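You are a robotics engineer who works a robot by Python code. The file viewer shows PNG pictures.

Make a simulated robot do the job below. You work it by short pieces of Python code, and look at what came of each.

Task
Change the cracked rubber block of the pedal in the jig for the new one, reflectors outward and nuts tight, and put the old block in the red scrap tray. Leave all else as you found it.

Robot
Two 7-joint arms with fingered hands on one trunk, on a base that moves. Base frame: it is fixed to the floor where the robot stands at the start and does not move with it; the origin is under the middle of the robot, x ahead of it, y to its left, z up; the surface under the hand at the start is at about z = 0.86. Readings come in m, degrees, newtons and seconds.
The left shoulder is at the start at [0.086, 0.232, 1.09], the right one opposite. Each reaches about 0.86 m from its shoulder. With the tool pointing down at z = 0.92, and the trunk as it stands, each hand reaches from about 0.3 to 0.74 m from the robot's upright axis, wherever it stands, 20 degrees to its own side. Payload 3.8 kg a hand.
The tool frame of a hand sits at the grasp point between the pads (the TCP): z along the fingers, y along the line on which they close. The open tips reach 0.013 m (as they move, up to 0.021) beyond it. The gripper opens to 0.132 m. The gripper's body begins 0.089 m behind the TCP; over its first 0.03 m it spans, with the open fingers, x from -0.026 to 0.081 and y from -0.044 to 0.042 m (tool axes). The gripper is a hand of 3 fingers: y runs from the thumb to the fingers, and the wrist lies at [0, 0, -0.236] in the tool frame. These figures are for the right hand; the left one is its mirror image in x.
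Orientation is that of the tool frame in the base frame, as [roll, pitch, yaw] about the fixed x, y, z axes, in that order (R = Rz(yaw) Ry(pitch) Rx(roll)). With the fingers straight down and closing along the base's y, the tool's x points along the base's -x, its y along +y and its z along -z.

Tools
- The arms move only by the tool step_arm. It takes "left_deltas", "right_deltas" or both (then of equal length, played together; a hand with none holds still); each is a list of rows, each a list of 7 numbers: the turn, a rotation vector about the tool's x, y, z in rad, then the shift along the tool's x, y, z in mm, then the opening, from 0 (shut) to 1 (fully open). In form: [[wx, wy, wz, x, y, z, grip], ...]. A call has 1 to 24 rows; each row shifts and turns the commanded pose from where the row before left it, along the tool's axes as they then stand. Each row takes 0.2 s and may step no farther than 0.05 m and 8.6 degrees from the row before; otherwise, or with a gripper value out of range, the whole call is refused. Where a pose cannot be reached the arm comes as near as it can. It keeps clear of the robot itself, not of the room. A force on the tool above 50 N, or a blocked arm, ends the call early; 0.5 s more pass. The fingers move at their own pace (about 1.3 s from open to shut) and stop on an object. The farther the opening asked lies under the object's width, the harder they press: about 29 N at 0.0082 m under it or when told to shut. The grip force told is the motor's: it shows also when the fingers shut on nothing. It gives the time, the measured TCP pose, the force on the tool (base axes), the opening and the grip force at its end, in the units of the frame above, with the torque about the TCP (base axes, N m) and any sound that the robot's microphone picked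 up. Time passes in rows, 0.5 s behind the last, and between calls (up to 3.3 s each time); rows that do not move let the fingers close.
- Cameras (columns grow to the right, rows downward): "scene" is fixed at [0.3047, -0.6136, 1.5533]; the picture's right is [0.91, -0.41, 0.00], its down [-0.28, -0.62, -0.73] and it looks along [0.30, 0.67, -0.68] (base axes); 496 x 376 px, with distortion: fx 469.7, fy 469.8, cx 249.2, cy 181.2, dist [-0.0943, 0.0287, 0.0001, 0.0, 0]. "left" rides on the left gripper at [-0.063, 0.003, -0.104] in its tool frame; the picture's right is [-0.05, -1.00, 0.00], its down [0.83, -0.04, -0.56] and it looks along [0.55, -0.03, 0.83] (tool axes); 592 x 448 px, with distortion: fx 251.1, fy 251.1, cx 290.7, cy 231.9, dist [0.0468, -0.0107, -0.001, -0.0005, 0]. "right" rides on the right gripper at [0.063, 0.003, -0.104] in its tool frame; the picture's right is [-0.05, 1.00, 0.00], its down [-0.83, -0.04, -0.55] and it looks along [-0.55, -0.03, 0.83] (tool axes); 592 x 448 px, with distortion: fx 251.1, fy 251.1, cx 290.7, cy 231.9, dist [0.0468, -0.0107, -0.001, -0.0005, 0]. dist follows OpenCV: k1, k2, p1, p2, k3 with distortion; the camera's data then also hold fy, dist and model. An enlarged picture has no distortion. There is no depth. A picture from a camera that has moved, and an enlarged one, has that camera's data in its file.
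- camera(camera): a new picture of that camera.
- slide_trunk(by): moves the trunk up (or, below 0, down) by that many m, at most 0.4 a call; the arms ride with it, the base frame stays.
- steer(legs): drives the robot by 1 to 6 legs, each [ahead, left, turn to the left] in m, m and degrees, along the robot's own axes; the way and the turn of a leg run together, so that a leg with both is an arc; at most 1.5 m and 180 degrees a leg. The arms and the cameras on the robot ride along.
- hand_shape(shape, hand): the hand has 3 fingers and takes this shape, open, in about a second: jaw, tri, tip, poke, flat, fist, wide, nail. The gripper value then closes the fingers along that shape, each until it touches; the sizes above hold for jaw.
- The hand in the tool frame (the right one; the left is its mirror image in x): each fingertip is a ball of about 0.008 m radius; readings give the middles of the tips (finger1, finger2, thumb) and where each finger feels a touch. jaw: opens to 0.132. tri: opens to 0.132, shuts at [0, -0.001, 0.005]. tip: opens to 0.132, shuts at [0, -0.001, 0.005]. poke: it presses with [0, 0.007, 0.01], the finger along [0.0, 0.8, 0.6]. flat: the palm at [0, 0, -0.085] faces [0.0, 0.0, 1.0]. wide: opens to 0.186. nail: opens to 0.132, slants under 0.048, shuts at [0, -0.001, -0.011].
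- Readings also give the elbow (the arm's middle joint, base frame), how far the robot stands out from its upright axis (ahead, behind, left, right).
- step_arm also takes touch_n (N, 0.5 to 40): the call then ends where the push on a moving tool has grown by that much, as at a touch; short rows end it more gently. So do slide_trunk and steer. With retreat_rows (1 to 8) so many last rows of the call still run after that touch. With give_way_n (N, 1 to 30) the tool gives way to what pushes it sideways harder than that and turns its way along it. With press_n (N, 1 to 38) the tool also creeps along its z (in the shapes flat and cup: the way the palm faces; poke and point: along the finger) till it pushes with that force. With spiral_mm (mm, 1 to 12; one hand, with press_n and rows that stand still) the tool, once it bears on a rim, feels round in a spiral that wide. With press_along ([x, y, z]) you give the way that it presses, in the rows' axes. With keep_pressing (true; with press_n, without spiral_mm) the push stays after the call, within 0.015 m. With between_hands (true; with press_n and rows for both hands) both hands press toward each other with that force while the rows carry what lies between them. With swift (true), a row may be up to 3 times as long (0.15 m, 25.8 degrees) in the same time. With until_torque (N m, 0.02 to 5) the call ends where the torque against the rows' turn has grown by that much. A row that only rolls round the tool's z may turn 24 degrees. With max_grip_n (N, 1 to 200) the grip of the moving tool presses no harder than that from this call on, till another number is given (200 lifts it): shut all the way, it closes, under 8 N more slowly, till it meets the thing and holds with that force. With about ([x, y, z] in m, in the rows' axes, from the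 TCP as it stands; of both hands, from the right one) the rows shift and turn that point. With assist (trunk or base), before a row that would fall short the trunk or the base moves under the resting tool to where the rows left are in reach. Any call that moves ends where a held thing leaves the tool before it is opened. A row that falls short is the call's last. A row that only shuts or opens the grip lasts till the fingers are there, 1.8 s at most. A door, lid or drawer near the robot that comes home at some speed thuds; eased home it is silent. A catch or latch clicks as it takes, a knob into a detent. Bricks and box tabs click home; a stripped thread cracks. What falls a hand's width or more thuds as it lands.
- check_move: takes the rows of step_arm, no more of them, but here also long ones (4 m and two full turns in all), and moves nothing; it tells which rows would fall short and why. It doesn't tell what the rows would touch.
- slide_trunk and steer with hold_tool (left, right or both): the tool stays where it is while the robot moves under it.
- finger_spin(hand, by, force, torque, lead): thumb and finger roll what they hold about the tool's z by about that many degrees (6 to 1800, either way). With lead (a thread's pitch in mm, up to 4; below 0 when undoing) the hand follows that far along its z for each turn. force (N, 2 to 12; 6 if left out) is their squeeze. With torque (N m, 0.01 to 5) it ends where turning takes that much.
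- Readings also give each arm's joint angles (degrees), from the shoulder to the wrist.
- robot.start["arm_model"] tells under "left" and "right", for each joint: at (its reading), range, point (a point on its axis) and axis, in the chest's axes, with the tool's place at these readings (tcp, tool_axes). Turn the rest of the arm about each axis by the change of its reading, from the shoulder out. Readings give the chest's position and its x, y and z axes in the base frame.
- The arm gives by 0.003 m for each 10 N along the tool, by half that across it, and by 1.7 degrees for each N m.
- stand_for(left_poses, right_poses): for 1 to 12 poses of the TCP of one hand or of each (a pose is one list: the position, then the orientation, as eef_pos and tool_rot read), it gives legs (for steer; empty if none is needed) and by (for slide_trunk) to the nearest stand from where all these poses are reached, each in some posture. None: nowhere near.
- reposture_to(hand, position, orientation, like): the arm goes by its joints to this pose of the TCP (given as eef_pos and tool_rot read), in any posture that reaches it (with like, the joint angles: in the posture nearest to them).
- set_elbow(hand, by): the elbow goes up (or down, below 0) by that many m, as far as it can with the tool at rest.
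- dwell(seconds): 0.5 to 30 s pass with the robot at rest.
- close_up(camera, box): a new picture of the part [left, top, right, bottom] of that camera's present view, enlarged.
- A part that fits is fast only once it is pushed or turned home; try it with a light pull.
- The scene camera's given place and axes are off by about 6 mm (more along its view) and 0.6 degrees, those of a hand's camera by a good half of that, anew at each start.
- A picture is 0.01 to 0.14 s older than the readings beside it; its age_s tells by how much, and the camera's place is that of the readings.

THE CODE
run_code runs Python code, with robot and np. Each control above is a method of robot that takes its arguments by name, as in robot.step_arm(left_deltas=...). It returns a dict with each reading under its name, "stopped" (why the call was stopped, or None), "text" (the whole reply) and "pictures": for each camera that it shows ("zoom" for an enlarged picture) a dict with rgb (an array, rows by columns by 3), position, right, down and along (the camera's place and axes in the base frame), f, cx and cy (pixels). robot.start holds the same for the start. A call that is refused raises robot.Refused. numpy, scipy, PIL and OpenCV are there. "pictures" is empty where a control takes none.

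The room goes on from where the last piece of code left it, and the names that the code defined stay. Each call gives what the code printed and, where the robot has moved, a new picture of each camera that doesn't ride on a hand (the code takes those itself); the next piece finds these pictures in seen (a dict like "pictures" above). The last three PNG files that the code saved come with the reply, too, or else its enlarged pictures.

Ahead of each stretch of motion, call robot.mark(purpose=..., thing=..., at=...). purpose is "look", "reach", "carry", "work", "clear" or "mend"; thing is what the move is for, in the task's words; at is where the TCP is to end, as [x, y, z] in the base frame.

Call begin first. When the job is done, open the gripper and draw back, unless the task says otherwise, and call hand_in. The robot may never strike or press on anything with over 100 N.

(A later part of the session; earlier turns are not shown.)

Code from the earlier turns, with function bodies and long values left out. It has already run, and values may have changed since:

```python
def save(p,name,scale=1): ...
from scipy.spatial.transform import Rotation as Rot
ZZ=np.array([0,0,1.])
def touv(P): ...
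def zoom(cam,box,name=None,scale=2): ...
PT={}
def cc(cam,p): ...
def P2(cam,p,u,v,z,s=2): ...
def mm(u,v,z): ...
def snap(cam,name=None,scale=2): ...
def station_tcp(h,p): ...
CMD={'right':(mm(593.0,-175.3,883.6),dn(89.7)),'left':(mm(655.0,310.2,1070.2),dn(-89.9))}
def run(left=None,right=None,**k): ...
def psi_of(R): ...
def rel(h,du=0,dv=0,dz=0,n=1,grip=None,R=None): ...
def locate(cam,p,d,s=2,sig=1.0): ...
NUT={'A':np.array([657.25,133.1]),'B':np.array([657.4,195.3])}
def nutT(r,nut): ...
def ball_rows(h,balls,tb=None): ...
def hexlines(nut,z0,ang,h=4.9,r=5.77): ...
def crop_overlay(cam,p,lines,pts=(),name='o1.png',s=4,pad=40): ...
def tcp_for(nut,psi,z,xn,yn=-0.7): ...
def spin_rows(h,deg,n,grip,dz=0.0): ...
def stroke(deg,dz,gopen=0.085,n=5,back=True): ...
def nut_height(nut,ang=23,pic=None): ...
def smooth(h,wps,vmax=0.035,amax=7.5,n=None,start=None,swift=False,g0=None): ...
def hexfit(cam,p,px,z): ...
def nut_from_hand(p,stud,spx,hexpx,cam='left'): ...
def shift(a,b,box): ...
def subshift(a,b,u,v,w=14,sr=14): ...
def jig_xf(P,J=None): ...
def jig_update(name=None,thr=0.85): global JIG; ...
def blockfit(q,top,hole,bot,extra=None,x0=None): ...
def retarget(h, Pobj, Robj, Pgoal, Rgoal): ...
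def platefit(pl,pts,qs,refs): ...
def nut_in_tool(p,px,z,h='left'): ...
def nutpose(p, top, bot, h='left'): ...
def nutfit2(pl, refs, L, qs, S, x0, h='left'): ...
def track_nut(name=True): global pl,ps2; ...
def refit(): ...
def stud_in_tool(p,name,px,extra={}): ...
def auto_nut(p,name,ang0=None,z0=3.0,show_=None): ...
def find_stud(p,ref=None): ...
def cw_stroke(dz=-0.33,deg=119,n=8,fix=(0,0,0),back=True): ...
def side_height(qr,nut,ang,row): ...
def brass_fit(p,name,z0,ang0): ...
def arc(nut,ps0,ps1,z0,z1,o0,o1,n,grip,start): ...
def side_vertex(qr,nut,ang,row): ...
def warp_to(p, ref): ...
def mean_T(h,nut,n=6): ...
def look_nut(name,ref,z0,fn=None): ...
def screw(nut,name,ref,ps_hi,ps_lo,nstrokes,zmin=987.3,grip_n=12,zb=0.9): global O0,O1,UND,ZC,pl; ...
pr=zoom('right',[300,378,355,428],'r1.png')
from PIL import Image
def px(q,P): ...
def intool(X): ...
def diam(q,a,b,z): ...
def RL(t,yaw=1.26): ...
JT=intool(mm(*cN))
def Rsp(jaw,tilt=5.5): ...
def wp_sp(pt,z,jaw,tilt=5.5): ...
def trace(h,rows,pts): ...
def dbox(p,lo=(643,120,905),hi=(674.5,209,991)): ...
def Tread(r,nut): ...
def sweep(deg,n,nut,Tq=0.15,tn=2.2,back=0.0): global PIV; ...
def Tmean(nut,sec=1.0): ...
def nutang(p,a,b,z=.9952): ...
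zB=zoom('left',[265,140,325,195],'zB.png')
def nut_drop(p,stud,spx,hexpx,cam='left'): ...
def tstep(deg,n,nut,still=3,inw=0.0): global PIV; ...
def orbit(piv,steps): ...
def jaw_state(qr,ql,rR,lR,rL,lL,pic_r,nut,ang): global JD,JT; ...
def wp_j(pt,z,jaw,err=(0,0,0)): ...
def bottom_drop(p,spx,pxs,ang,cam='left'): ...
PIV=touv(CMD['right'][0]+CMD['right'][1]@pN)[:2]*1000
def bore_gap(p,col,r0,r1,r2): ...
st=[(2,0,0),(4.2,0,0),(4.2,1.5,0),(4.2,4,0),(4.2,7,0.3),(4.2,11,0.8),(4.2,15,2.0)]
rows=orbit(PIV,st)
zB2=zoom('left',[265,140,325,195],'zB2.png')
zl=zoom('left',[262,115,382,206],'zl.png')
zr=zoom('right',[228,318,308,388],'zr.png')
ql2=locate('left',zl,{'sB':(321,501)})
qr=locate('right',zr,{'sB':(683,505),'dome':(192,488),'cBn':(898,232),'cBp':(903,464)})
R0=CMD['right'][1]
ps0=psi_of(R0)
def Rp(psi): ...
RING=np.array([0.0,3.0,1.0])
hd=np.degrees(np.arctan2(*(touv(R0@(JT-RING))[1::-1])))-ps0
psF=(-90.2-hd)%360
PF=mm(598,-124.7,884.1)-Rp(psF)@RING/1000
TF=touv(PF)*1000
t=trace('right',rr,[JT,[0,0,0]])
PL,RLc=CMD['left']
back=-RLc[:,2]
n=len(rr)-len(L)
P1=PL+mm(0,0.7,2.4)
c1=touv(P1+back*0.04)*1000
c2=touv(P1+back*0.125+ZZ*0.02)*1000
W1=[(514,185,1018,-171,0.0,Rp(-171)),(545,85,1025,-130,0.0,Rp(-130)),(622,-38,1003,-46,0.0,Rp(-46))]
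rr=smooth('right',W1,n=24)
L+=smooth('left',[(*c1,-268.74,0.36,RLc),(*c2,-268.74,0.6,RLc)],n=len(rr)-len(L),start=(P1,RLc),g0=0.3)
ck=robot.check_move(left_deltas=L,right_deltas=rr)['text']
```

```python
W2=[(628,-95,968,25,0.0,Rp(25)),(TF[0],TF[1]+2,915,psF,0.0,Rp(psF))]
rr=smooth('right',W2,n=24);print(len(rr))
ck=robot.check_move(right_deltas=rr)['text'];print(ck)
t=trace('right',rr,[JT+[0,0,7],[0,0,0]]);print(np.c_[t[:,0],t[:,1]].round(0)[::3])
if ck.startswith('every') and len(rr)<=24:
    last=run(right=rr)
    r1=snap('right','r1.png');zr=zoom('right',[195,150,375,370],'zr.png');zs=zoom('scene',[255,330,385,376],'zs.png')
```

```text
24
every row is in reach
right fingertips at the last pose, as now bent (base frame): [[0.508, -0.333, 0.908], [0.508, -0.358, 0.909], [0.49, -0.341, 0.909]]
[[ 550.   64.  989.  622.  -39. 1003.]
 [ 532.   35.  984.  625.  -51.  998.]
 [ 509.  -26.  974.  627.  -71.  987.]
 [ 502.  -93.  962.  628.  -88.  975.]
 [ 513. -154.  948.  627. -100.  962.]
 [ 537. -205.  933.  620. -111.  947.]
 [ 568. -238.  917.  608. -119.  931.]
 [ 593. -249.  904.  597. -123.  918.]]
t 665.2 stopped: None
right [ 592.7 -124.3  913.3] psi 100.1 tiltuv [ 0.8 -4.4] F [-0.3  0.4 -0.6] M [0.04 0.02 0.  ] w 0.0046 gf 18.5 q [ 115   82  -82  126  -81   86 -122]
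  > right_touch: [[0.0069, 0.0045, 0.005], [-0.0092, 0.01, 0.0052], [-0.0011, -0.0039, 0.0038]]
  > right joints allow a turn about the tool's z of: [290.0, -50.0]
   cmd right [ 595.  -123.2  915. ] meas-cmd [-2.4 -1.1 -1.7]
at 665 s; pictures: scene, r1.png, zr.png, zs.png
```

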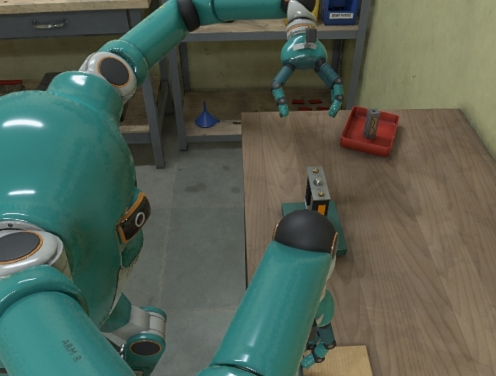

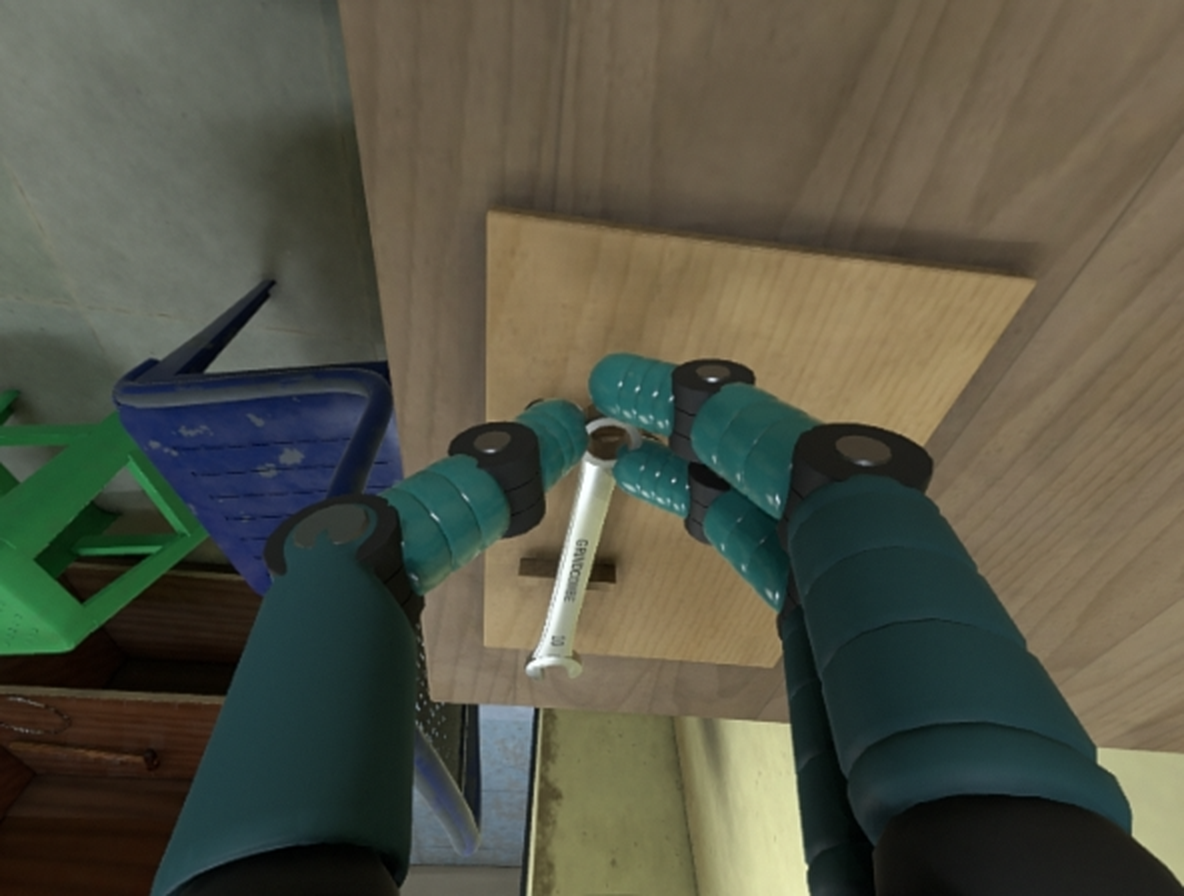

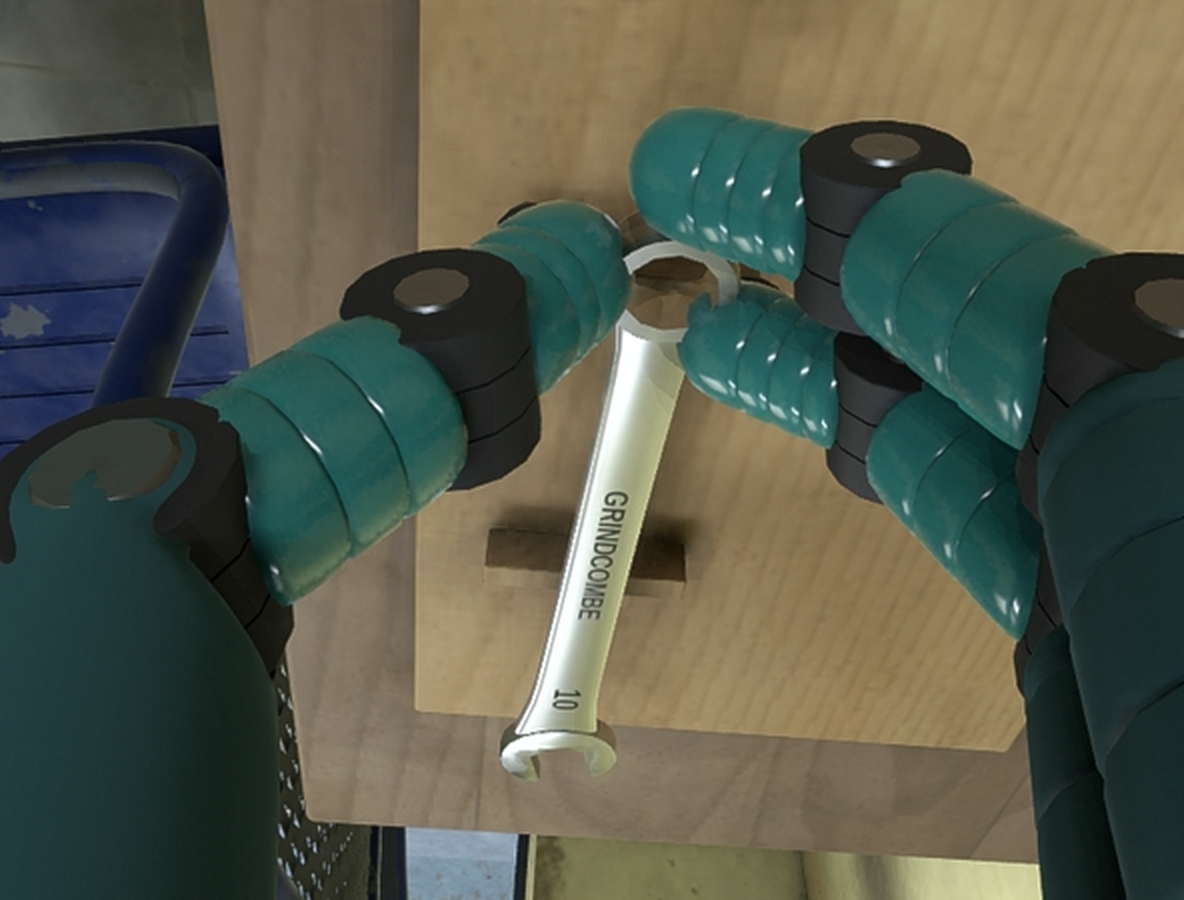

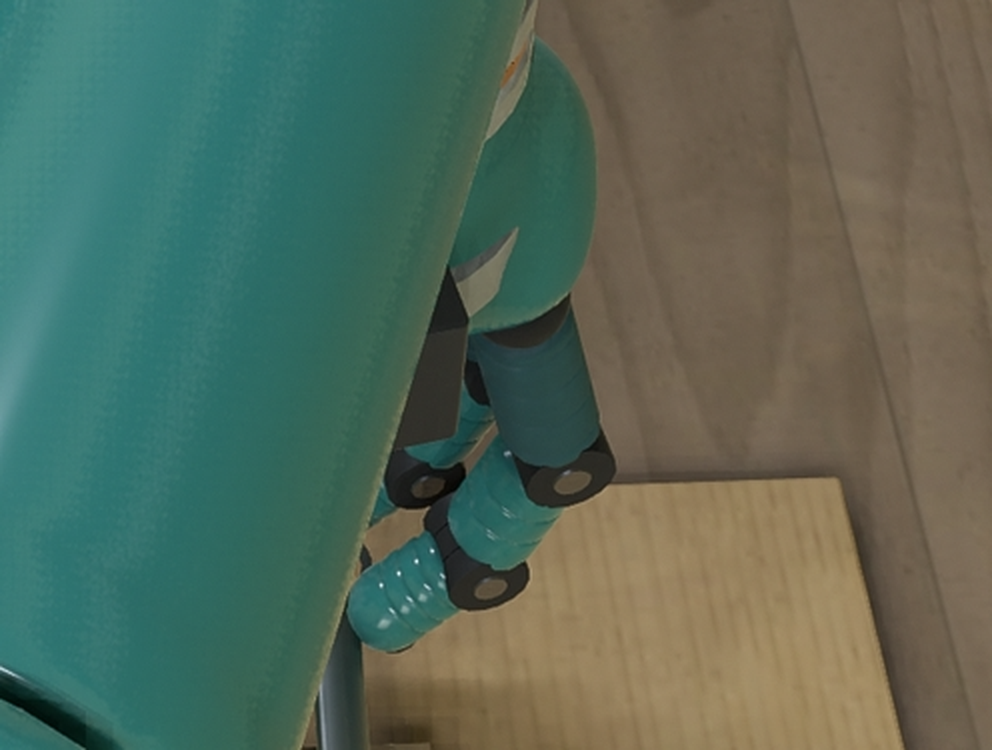

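```python
q=locate('right',r1,{'bFL':(488,211),'bBL':(1035,279),'bFR':(484,646),'bBR':(774,667)},sig=0.6)
Pr,Rr=station_tcp('right',r1);print('true',(touv(Pr)*1000).round(1),psi_of(Rr),'cmd',(touv(CMD['right'][0])*1000).round(1))
qz=cc('right',zr)
print('rests pred',px(qz,[PT[k] for k in ('rRfl','rRfr','rRbl','rRbr','rLfl','rLbl')]).tolist())
for k in ('rLfl','rLfr','rLbl','rLbr'): print(k,(touv(PT[k])*1000).round(1))
ringw=touv(Pr+Rr@RING/1000)*1000;print('ring',ringw.round(1),P2('right',zr,678,289,ringw[2]/1000).round(1))
for z in (.898,.902,.906): 
    j=P2('right',zr,557,755,z);print(z,j.round(1),np.linalg.norm(j-ringw).round(1))
print('tips',[(touv(Pr+Rr@np.array(t))*1000).round(1) for t in last['right_fingertips']])
```

```text
locate right 1.57 [-0.06  0.14  1.32]
true [ 592.3 -124.4  913.1] 99.9578754408401 cmd [ 595.  -123.2  915. ]
rests pred [[484.0, 563.3], [482.8, 580.6], [684.9, 578.6], [680.0, 596.7], [506.4, 258.6], [762.1, 284.2]]
rLfl [ 574.8 -146.7  878.7]
rLfr [ 574.6 -152.4  878.6]
rLbl [ 614.6 -146.9  878.6]
rLbr [ 614.6 -152.6  878.7]
ring [ 595.2 -124.   912.1] [ 596.4 -125.7  912.1]
0.898 [ 592.4 -253.6  898. ] 130.4
0.902 [ 592.  -246.6  902. ] 123.0
0.906 [ 591.6 -239.6  906. ] 115.8
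tips [array([ 597.4, -111.2,  907.1]), array([ 606.2, -134.4,  909. ]), array([ 582.3, -125.9,  909.3])]
at 665 s; pictures: none, as the robot has not moved
```

```python
c=touv(CMD['right'][0])*1000
rows=smooth('right',[(c[0]+2.2,c[1]+0.8,c[2]-18,psF+1.5,0.0,Rp(psF+1.5)),(c[0]+2.2,c[1]+0.8,c[2]-27.5,psF+1.5,0.0,Rp(psF+1.5))],vmax=0.005)
last=run(right=rows+rel('right',n=2))
r1=snap('right');zr=zoom('right',[195,150,375,370],'zr.png');zs=zoom('scene',[275,330,345,376],'zs.png')
```

```text
t 667.3 stopped: None
right [ 595.9 -123.6  884.9] psi 101.8 tiltuv [ 0.9 -4.3] F [ 0.1 -0.1  0.6] M [ 0.   -0.03 -0.02] w 0.0046 gf 18.2 q [ 112   81  -83  126  -84   84 -123]
  > left_mean force: [0.22, -0.63, 0.31]
  > right_mean force: [-0.07, 0.15, -0.19]
  > right_touch: [[0.0064, 0.0047, 0.0055], [-0.0081, 0.0096, 0.0038], [-0.0013, -0.0039, 0.0038]]
  > right joints allow a turn about the tool's z of: [290.0, -50.0]
   cmd right [ 597.2 -122.4  887.5] meas-cmd [-1.4 -1.2 -2.6]
at 667 s; pictures: scene, zr.png, zs.png
```

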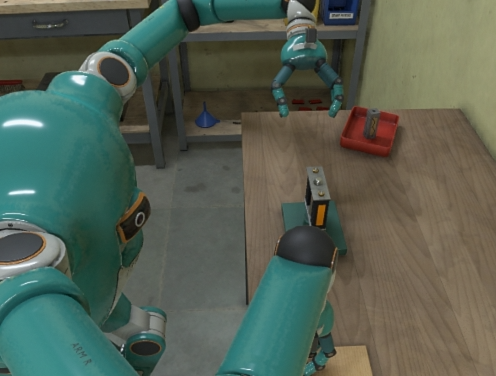

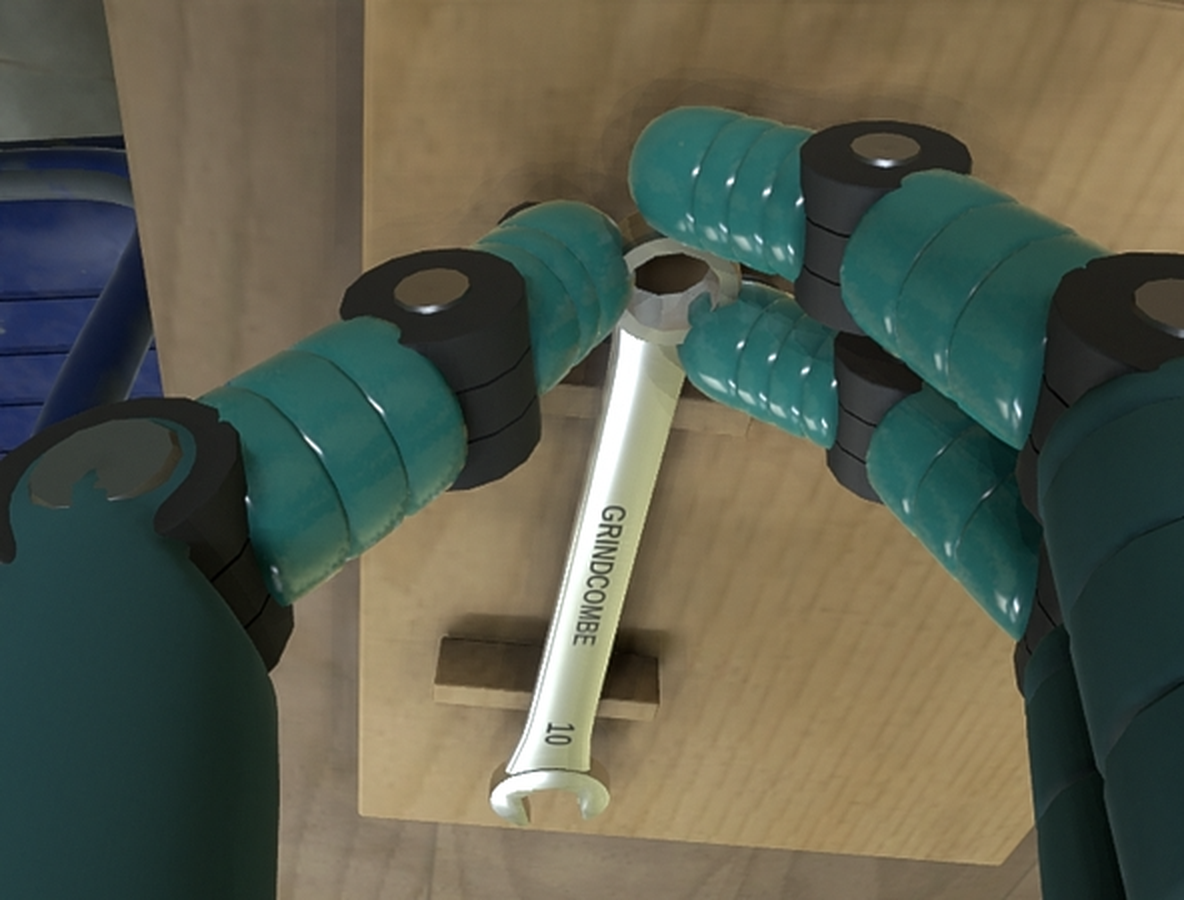

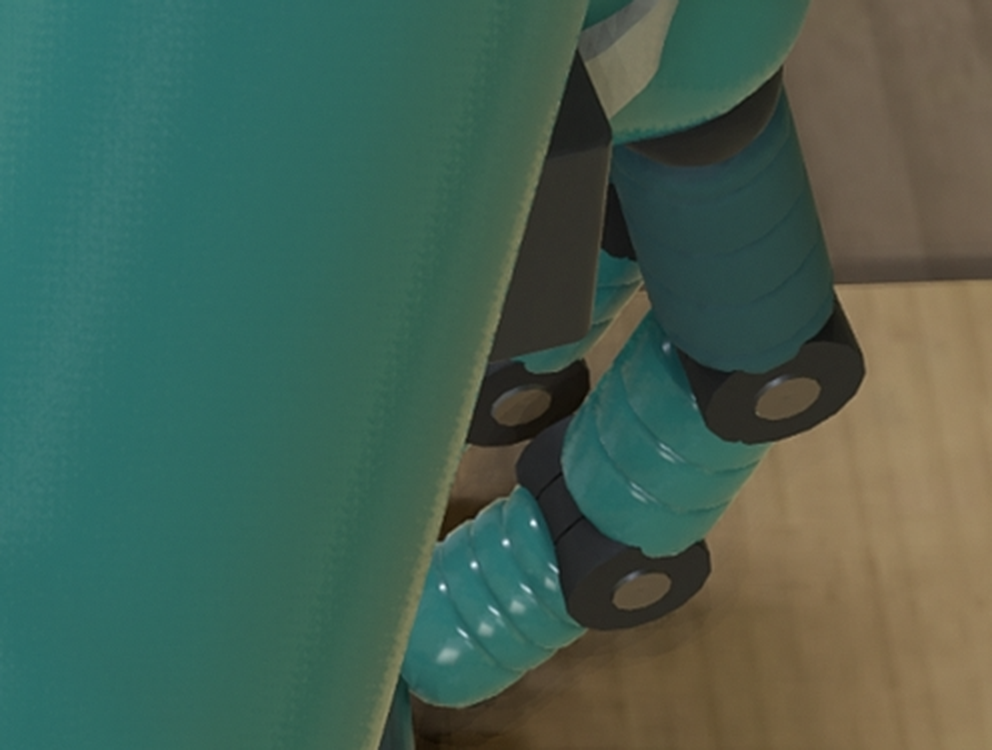

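```python
q=locate('right',zr,{'bFR':(359,814),'bBR':(1001,865),'rRfr':(433,703),'rRbr':(655,721),'rLbr':(749,436)},sig=0.8)
Pr,Rr=station_tcp('right',zr);print('true',(touv(Pr)*1000).round(1),psi_of(Rr))
for z in (.882,.884,.886):
    a=P2('right',zr,679,286,z);j=P2('right',zr,550,795,.883);print(z,a.round(1),(Rr.T@(mm(*a)-Pr)*1000).round(1),j.round(1),np.linalg.norm(j-a).round(1))
print('tips',[(touv(Pr+Rr@np.array(t))*1000).round(1) for t in last['right_fingertips']])
```

```text
locate right 1.2 [-0.39 -0.03  0.23]
true [ 595.1 -124.1  885.7] 101.73059867612199
0.882 [ 599.8 -126.7  882. ] [-3.2  4.1  4. ] [ 597.5 -245.6  883. ] 118.9
0.884 [ 599.4 -125.3  884. ] [-1.9  4.   1.8] [ 597.5 -245.6  883. ] 120.3
0.886 [ 599. -124.  886.] [-0.6  3.9 -0.3] [ 597.5 -245.6  883. ] 121.7
tips [array([ 599.8, -110.7,  879.6]), array([ 609.3, -133.7,  881.5]), array([ 585.1, -125.9,  881.9])]
at 667 s; pictures: none, as the robot has not moved
```

```python
robot.mark(purpose='clear',thing='spanner',at=[float(x) for x in mm(590,-170,1040)])
last=run(right=rel('right',0,0,-0.9,1,grip=0.0)+rel('right',grip=0.08)+rel('right',grip=0.16)+rel('right',grip=0.24,n=2))
print(last['right_fingertips'])
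zr=zoom('right',[195,150,375,370],'zr.png')
```

```text
t 669.2 stopped: None
right [ 596.5 -123.5  884.8] psi 101.8 tiltuv [ 0.9 -4.3] F [-0.5  0.8  0.4] M [-0.01  0.02 -0.03] w 0.0326 gf 0.2 q [ 112   81  -83  126  -85   84 -123]
  > left_mean force: [-0.02, 0.33, 0.01]
  > right_mean force: [0.27, 0.18, 0.09]
  > right joints allow a turn about the tool's z of: [290.0, -50.0]
   cmd right [ 597.2 -122.4  886.6] meas-cmd [-0.8 -1.1 -1.8]
[[0.0122, 0.0241, 0.0051], [-0.0121, 0.0224, 0.0041], [0.0001, -0.0253, 0.0042]]
at 669 s; pictures: scene, zr.png
```

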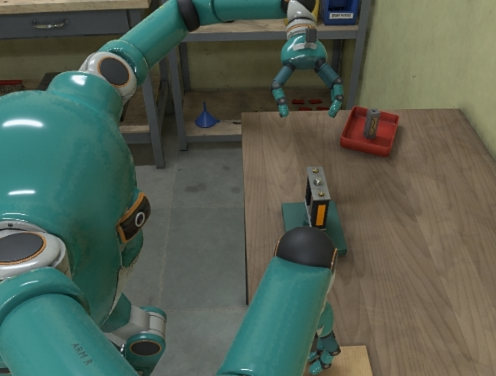

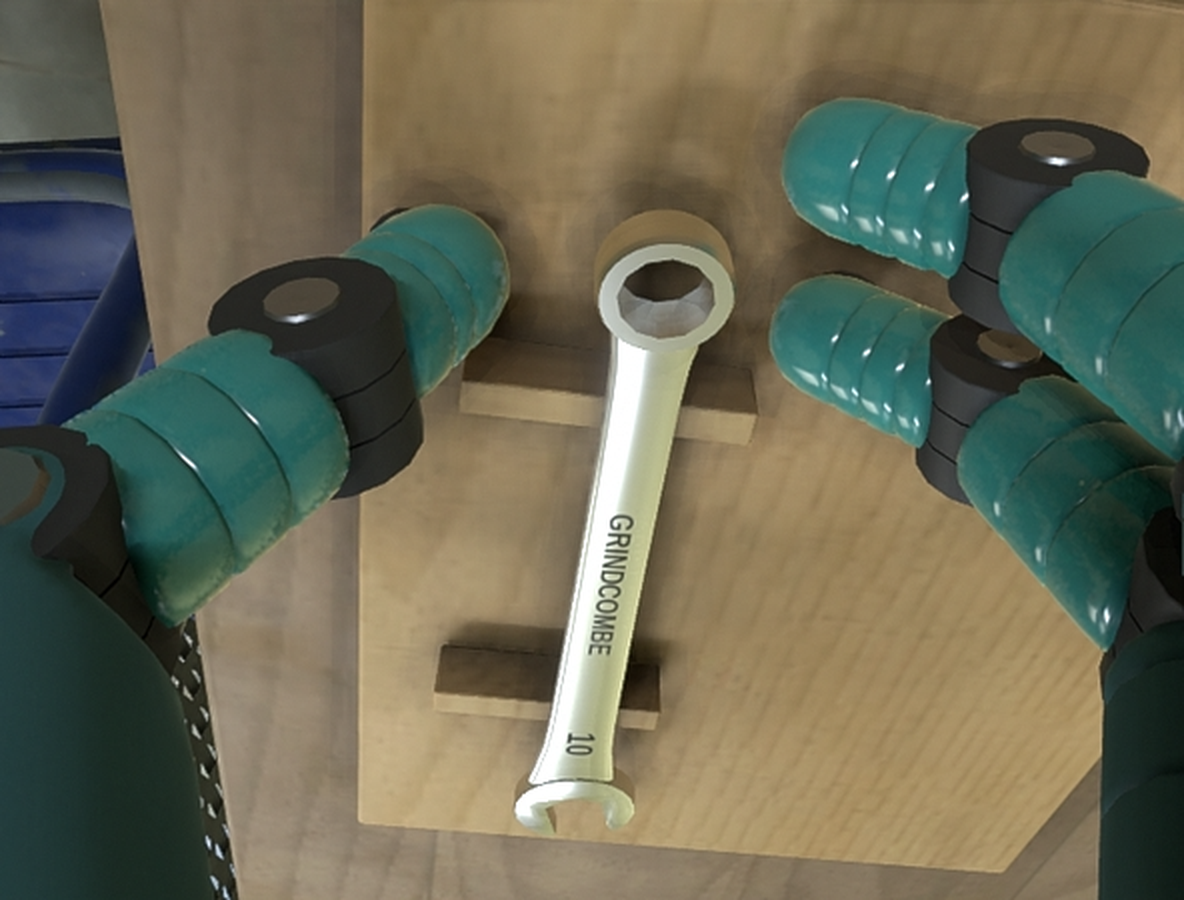

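```python
c=touv(CMD['right'][0])*1000;Rc=CMD['right'][1]
rows=smooth('right',[(c[0],c[1],925,psF+1.5,0.3,Rc),(560,-160,1000,psF-3,0.8),(525,-200,1040,psF-10,1.0)],vmax=0.025)
ck=robot.check_move(right_deltas=rows)['text'];print(len(rows),ck)
if ck.startswith('every'):
    last=run(right=rows)
    zs=zoom('scene',[270,90,420,275],'zs.png');zl=zoom('left',[235,55,345,235],'zl.png');r1=snap('right','r1.png')
```

```text
11 every row is in reach
right fingertips at the last pose, as now bent (base frame): [[0.431, -0.383, 1.033], [0.421, -0.405, 1.033], [0.381, -0.376, 1.033]]
t 671.9 stopped: None
right [ 521.8 -199.6 1036.9] psi 90.1 tiltuv [0.3 0.1] F [ 0.3  1.1 -0.4] M [ 0.02 -0.04 -0.02] w 0.1275 gf 0.1 q [ 123  106  -67  129  -59  101 -126]
  > right joints allow a turn about the tool's z of: [290.0, -40.0]
   cmd right [ 525. -200. 1040.] meas-cmd [-3.2  0.4 -3.1]
at 672 s; pictures: scene, zs.png, zl.png, r1.png
```

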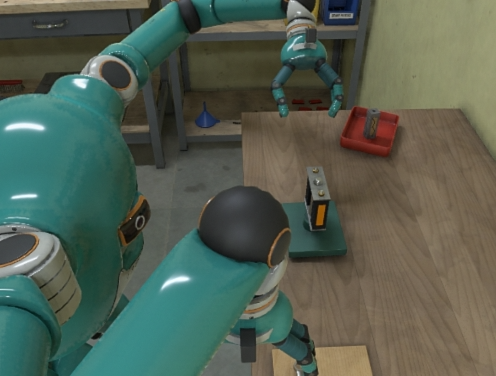

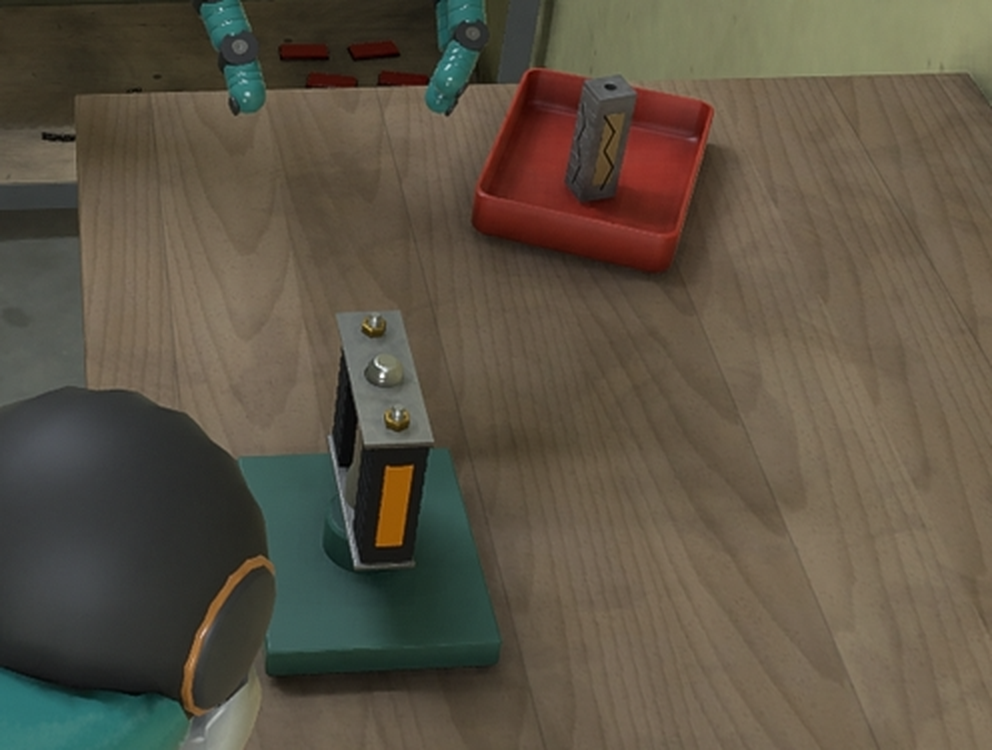

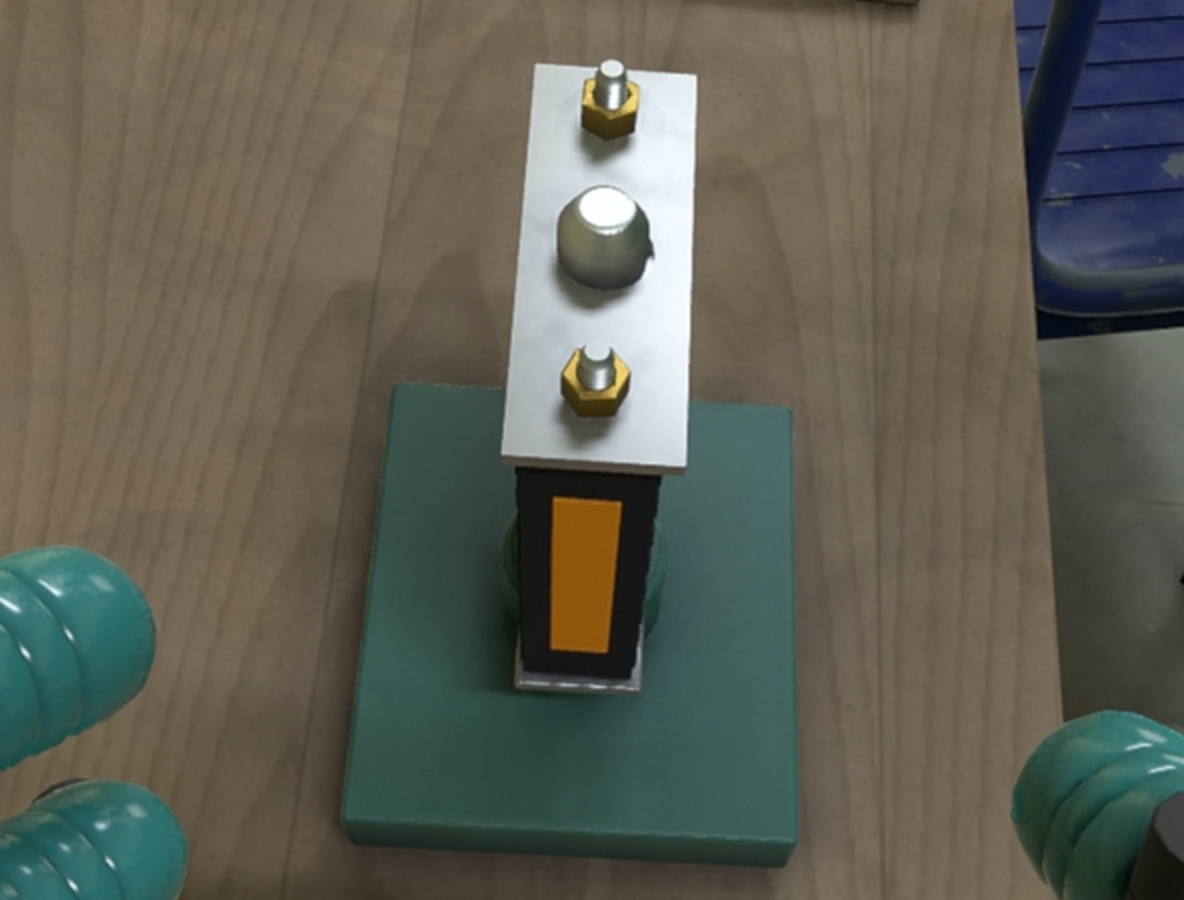

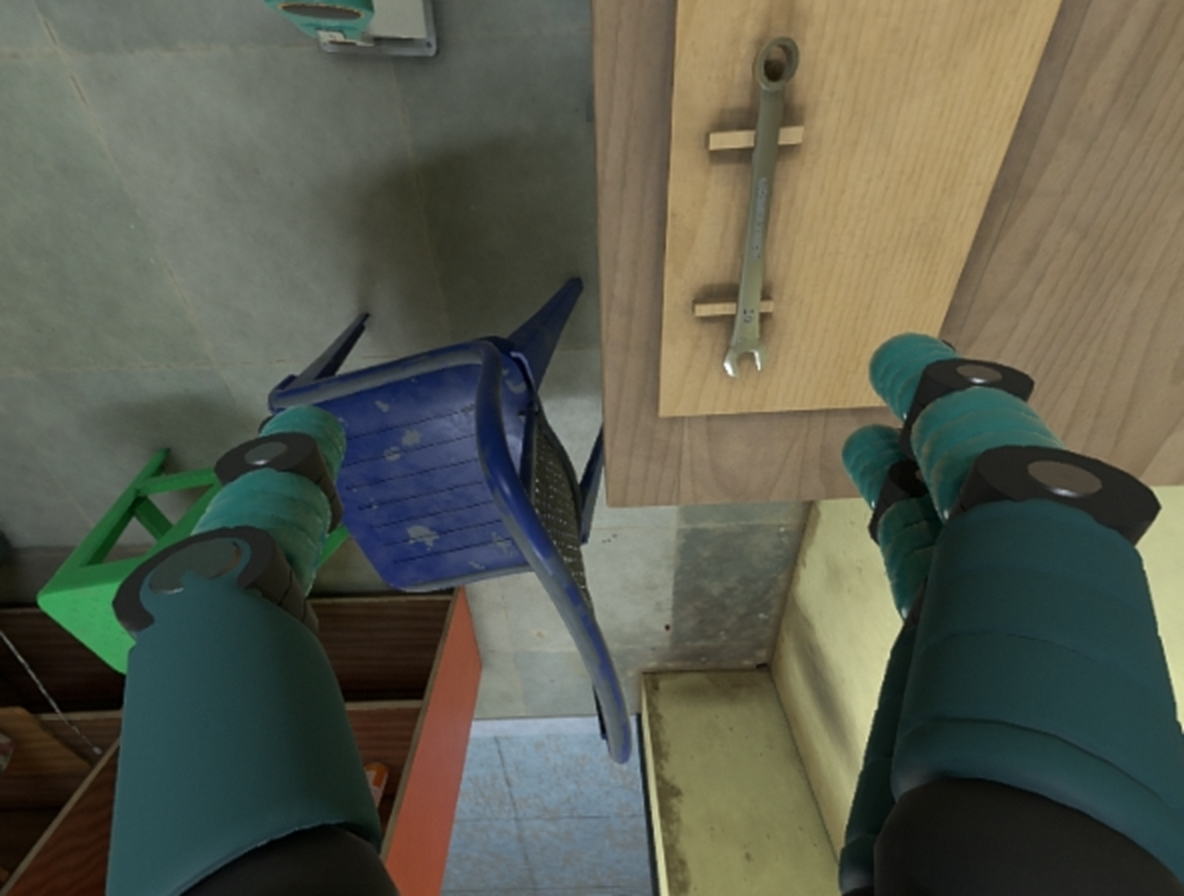

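```python
s1=snap('scene');s00=robot.start['pictures']['scene']
im=np.hstack([s00['rgb'],s1['rgb']]);Image.fromarray(im).resize((im.shape[1]*3//2,im.shape[0]*3//2),Image.LANCZOS).save('cmp.png')
zs=zoom('scene',[296,160,342,240],'zs.png')
save(pr,'pr.png',1)
jig_update()
```

```text
jig hidden 0
at 672 s; pictures: cmp.png, zs.png, pr.png
```

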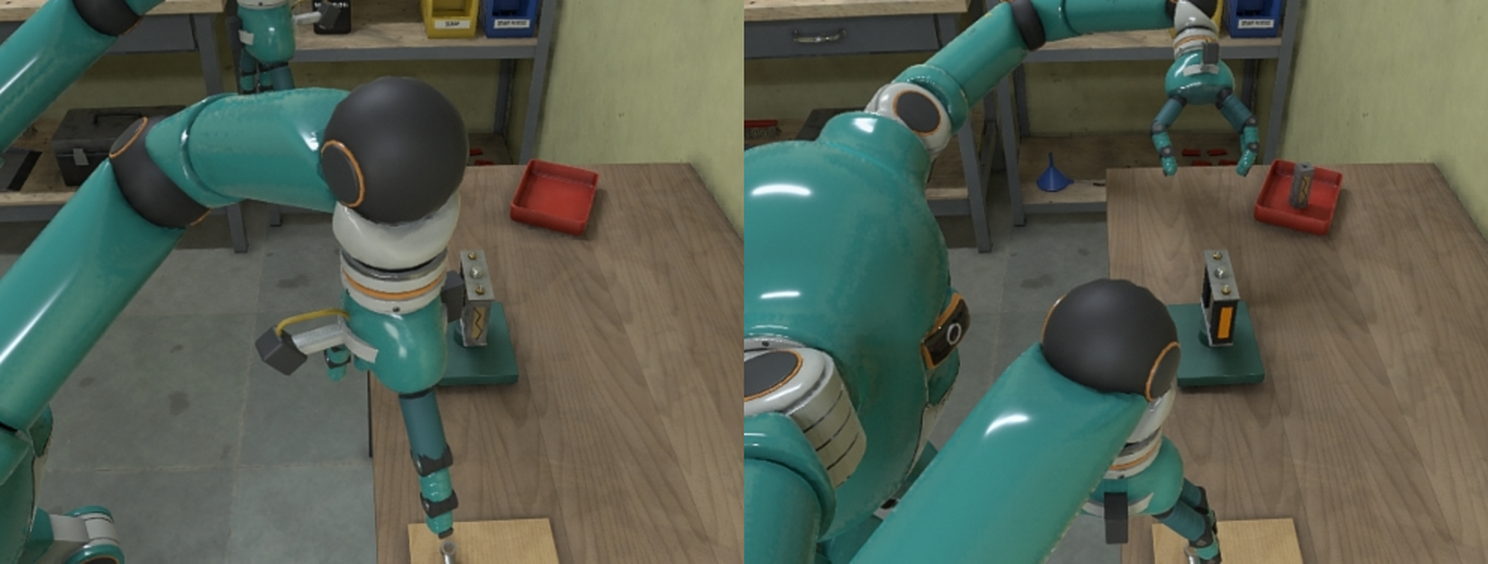

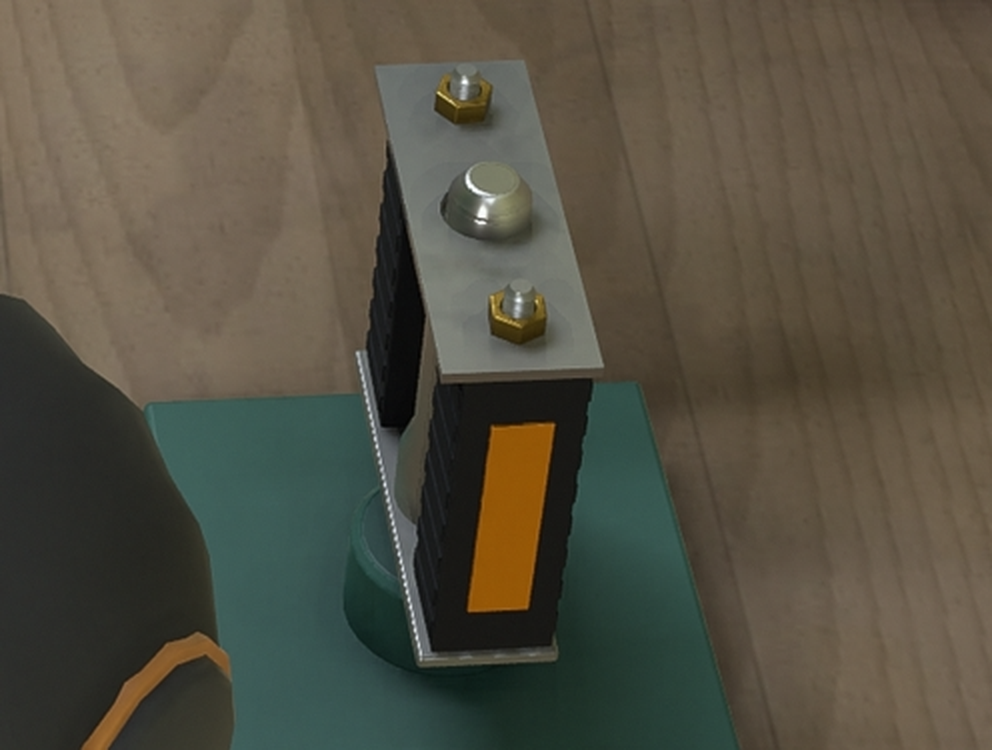

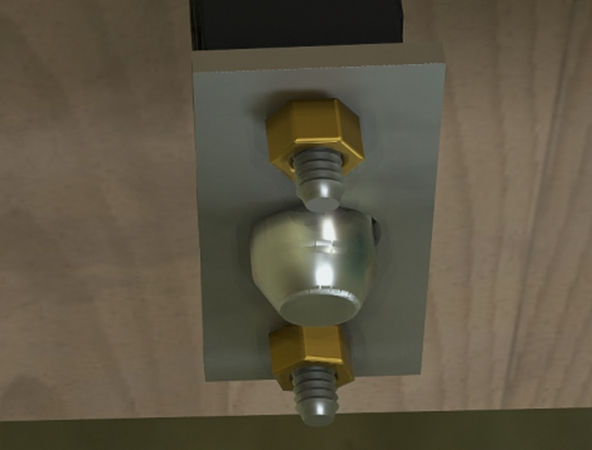

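Request:
hand_in()

```text
Handed in.
```

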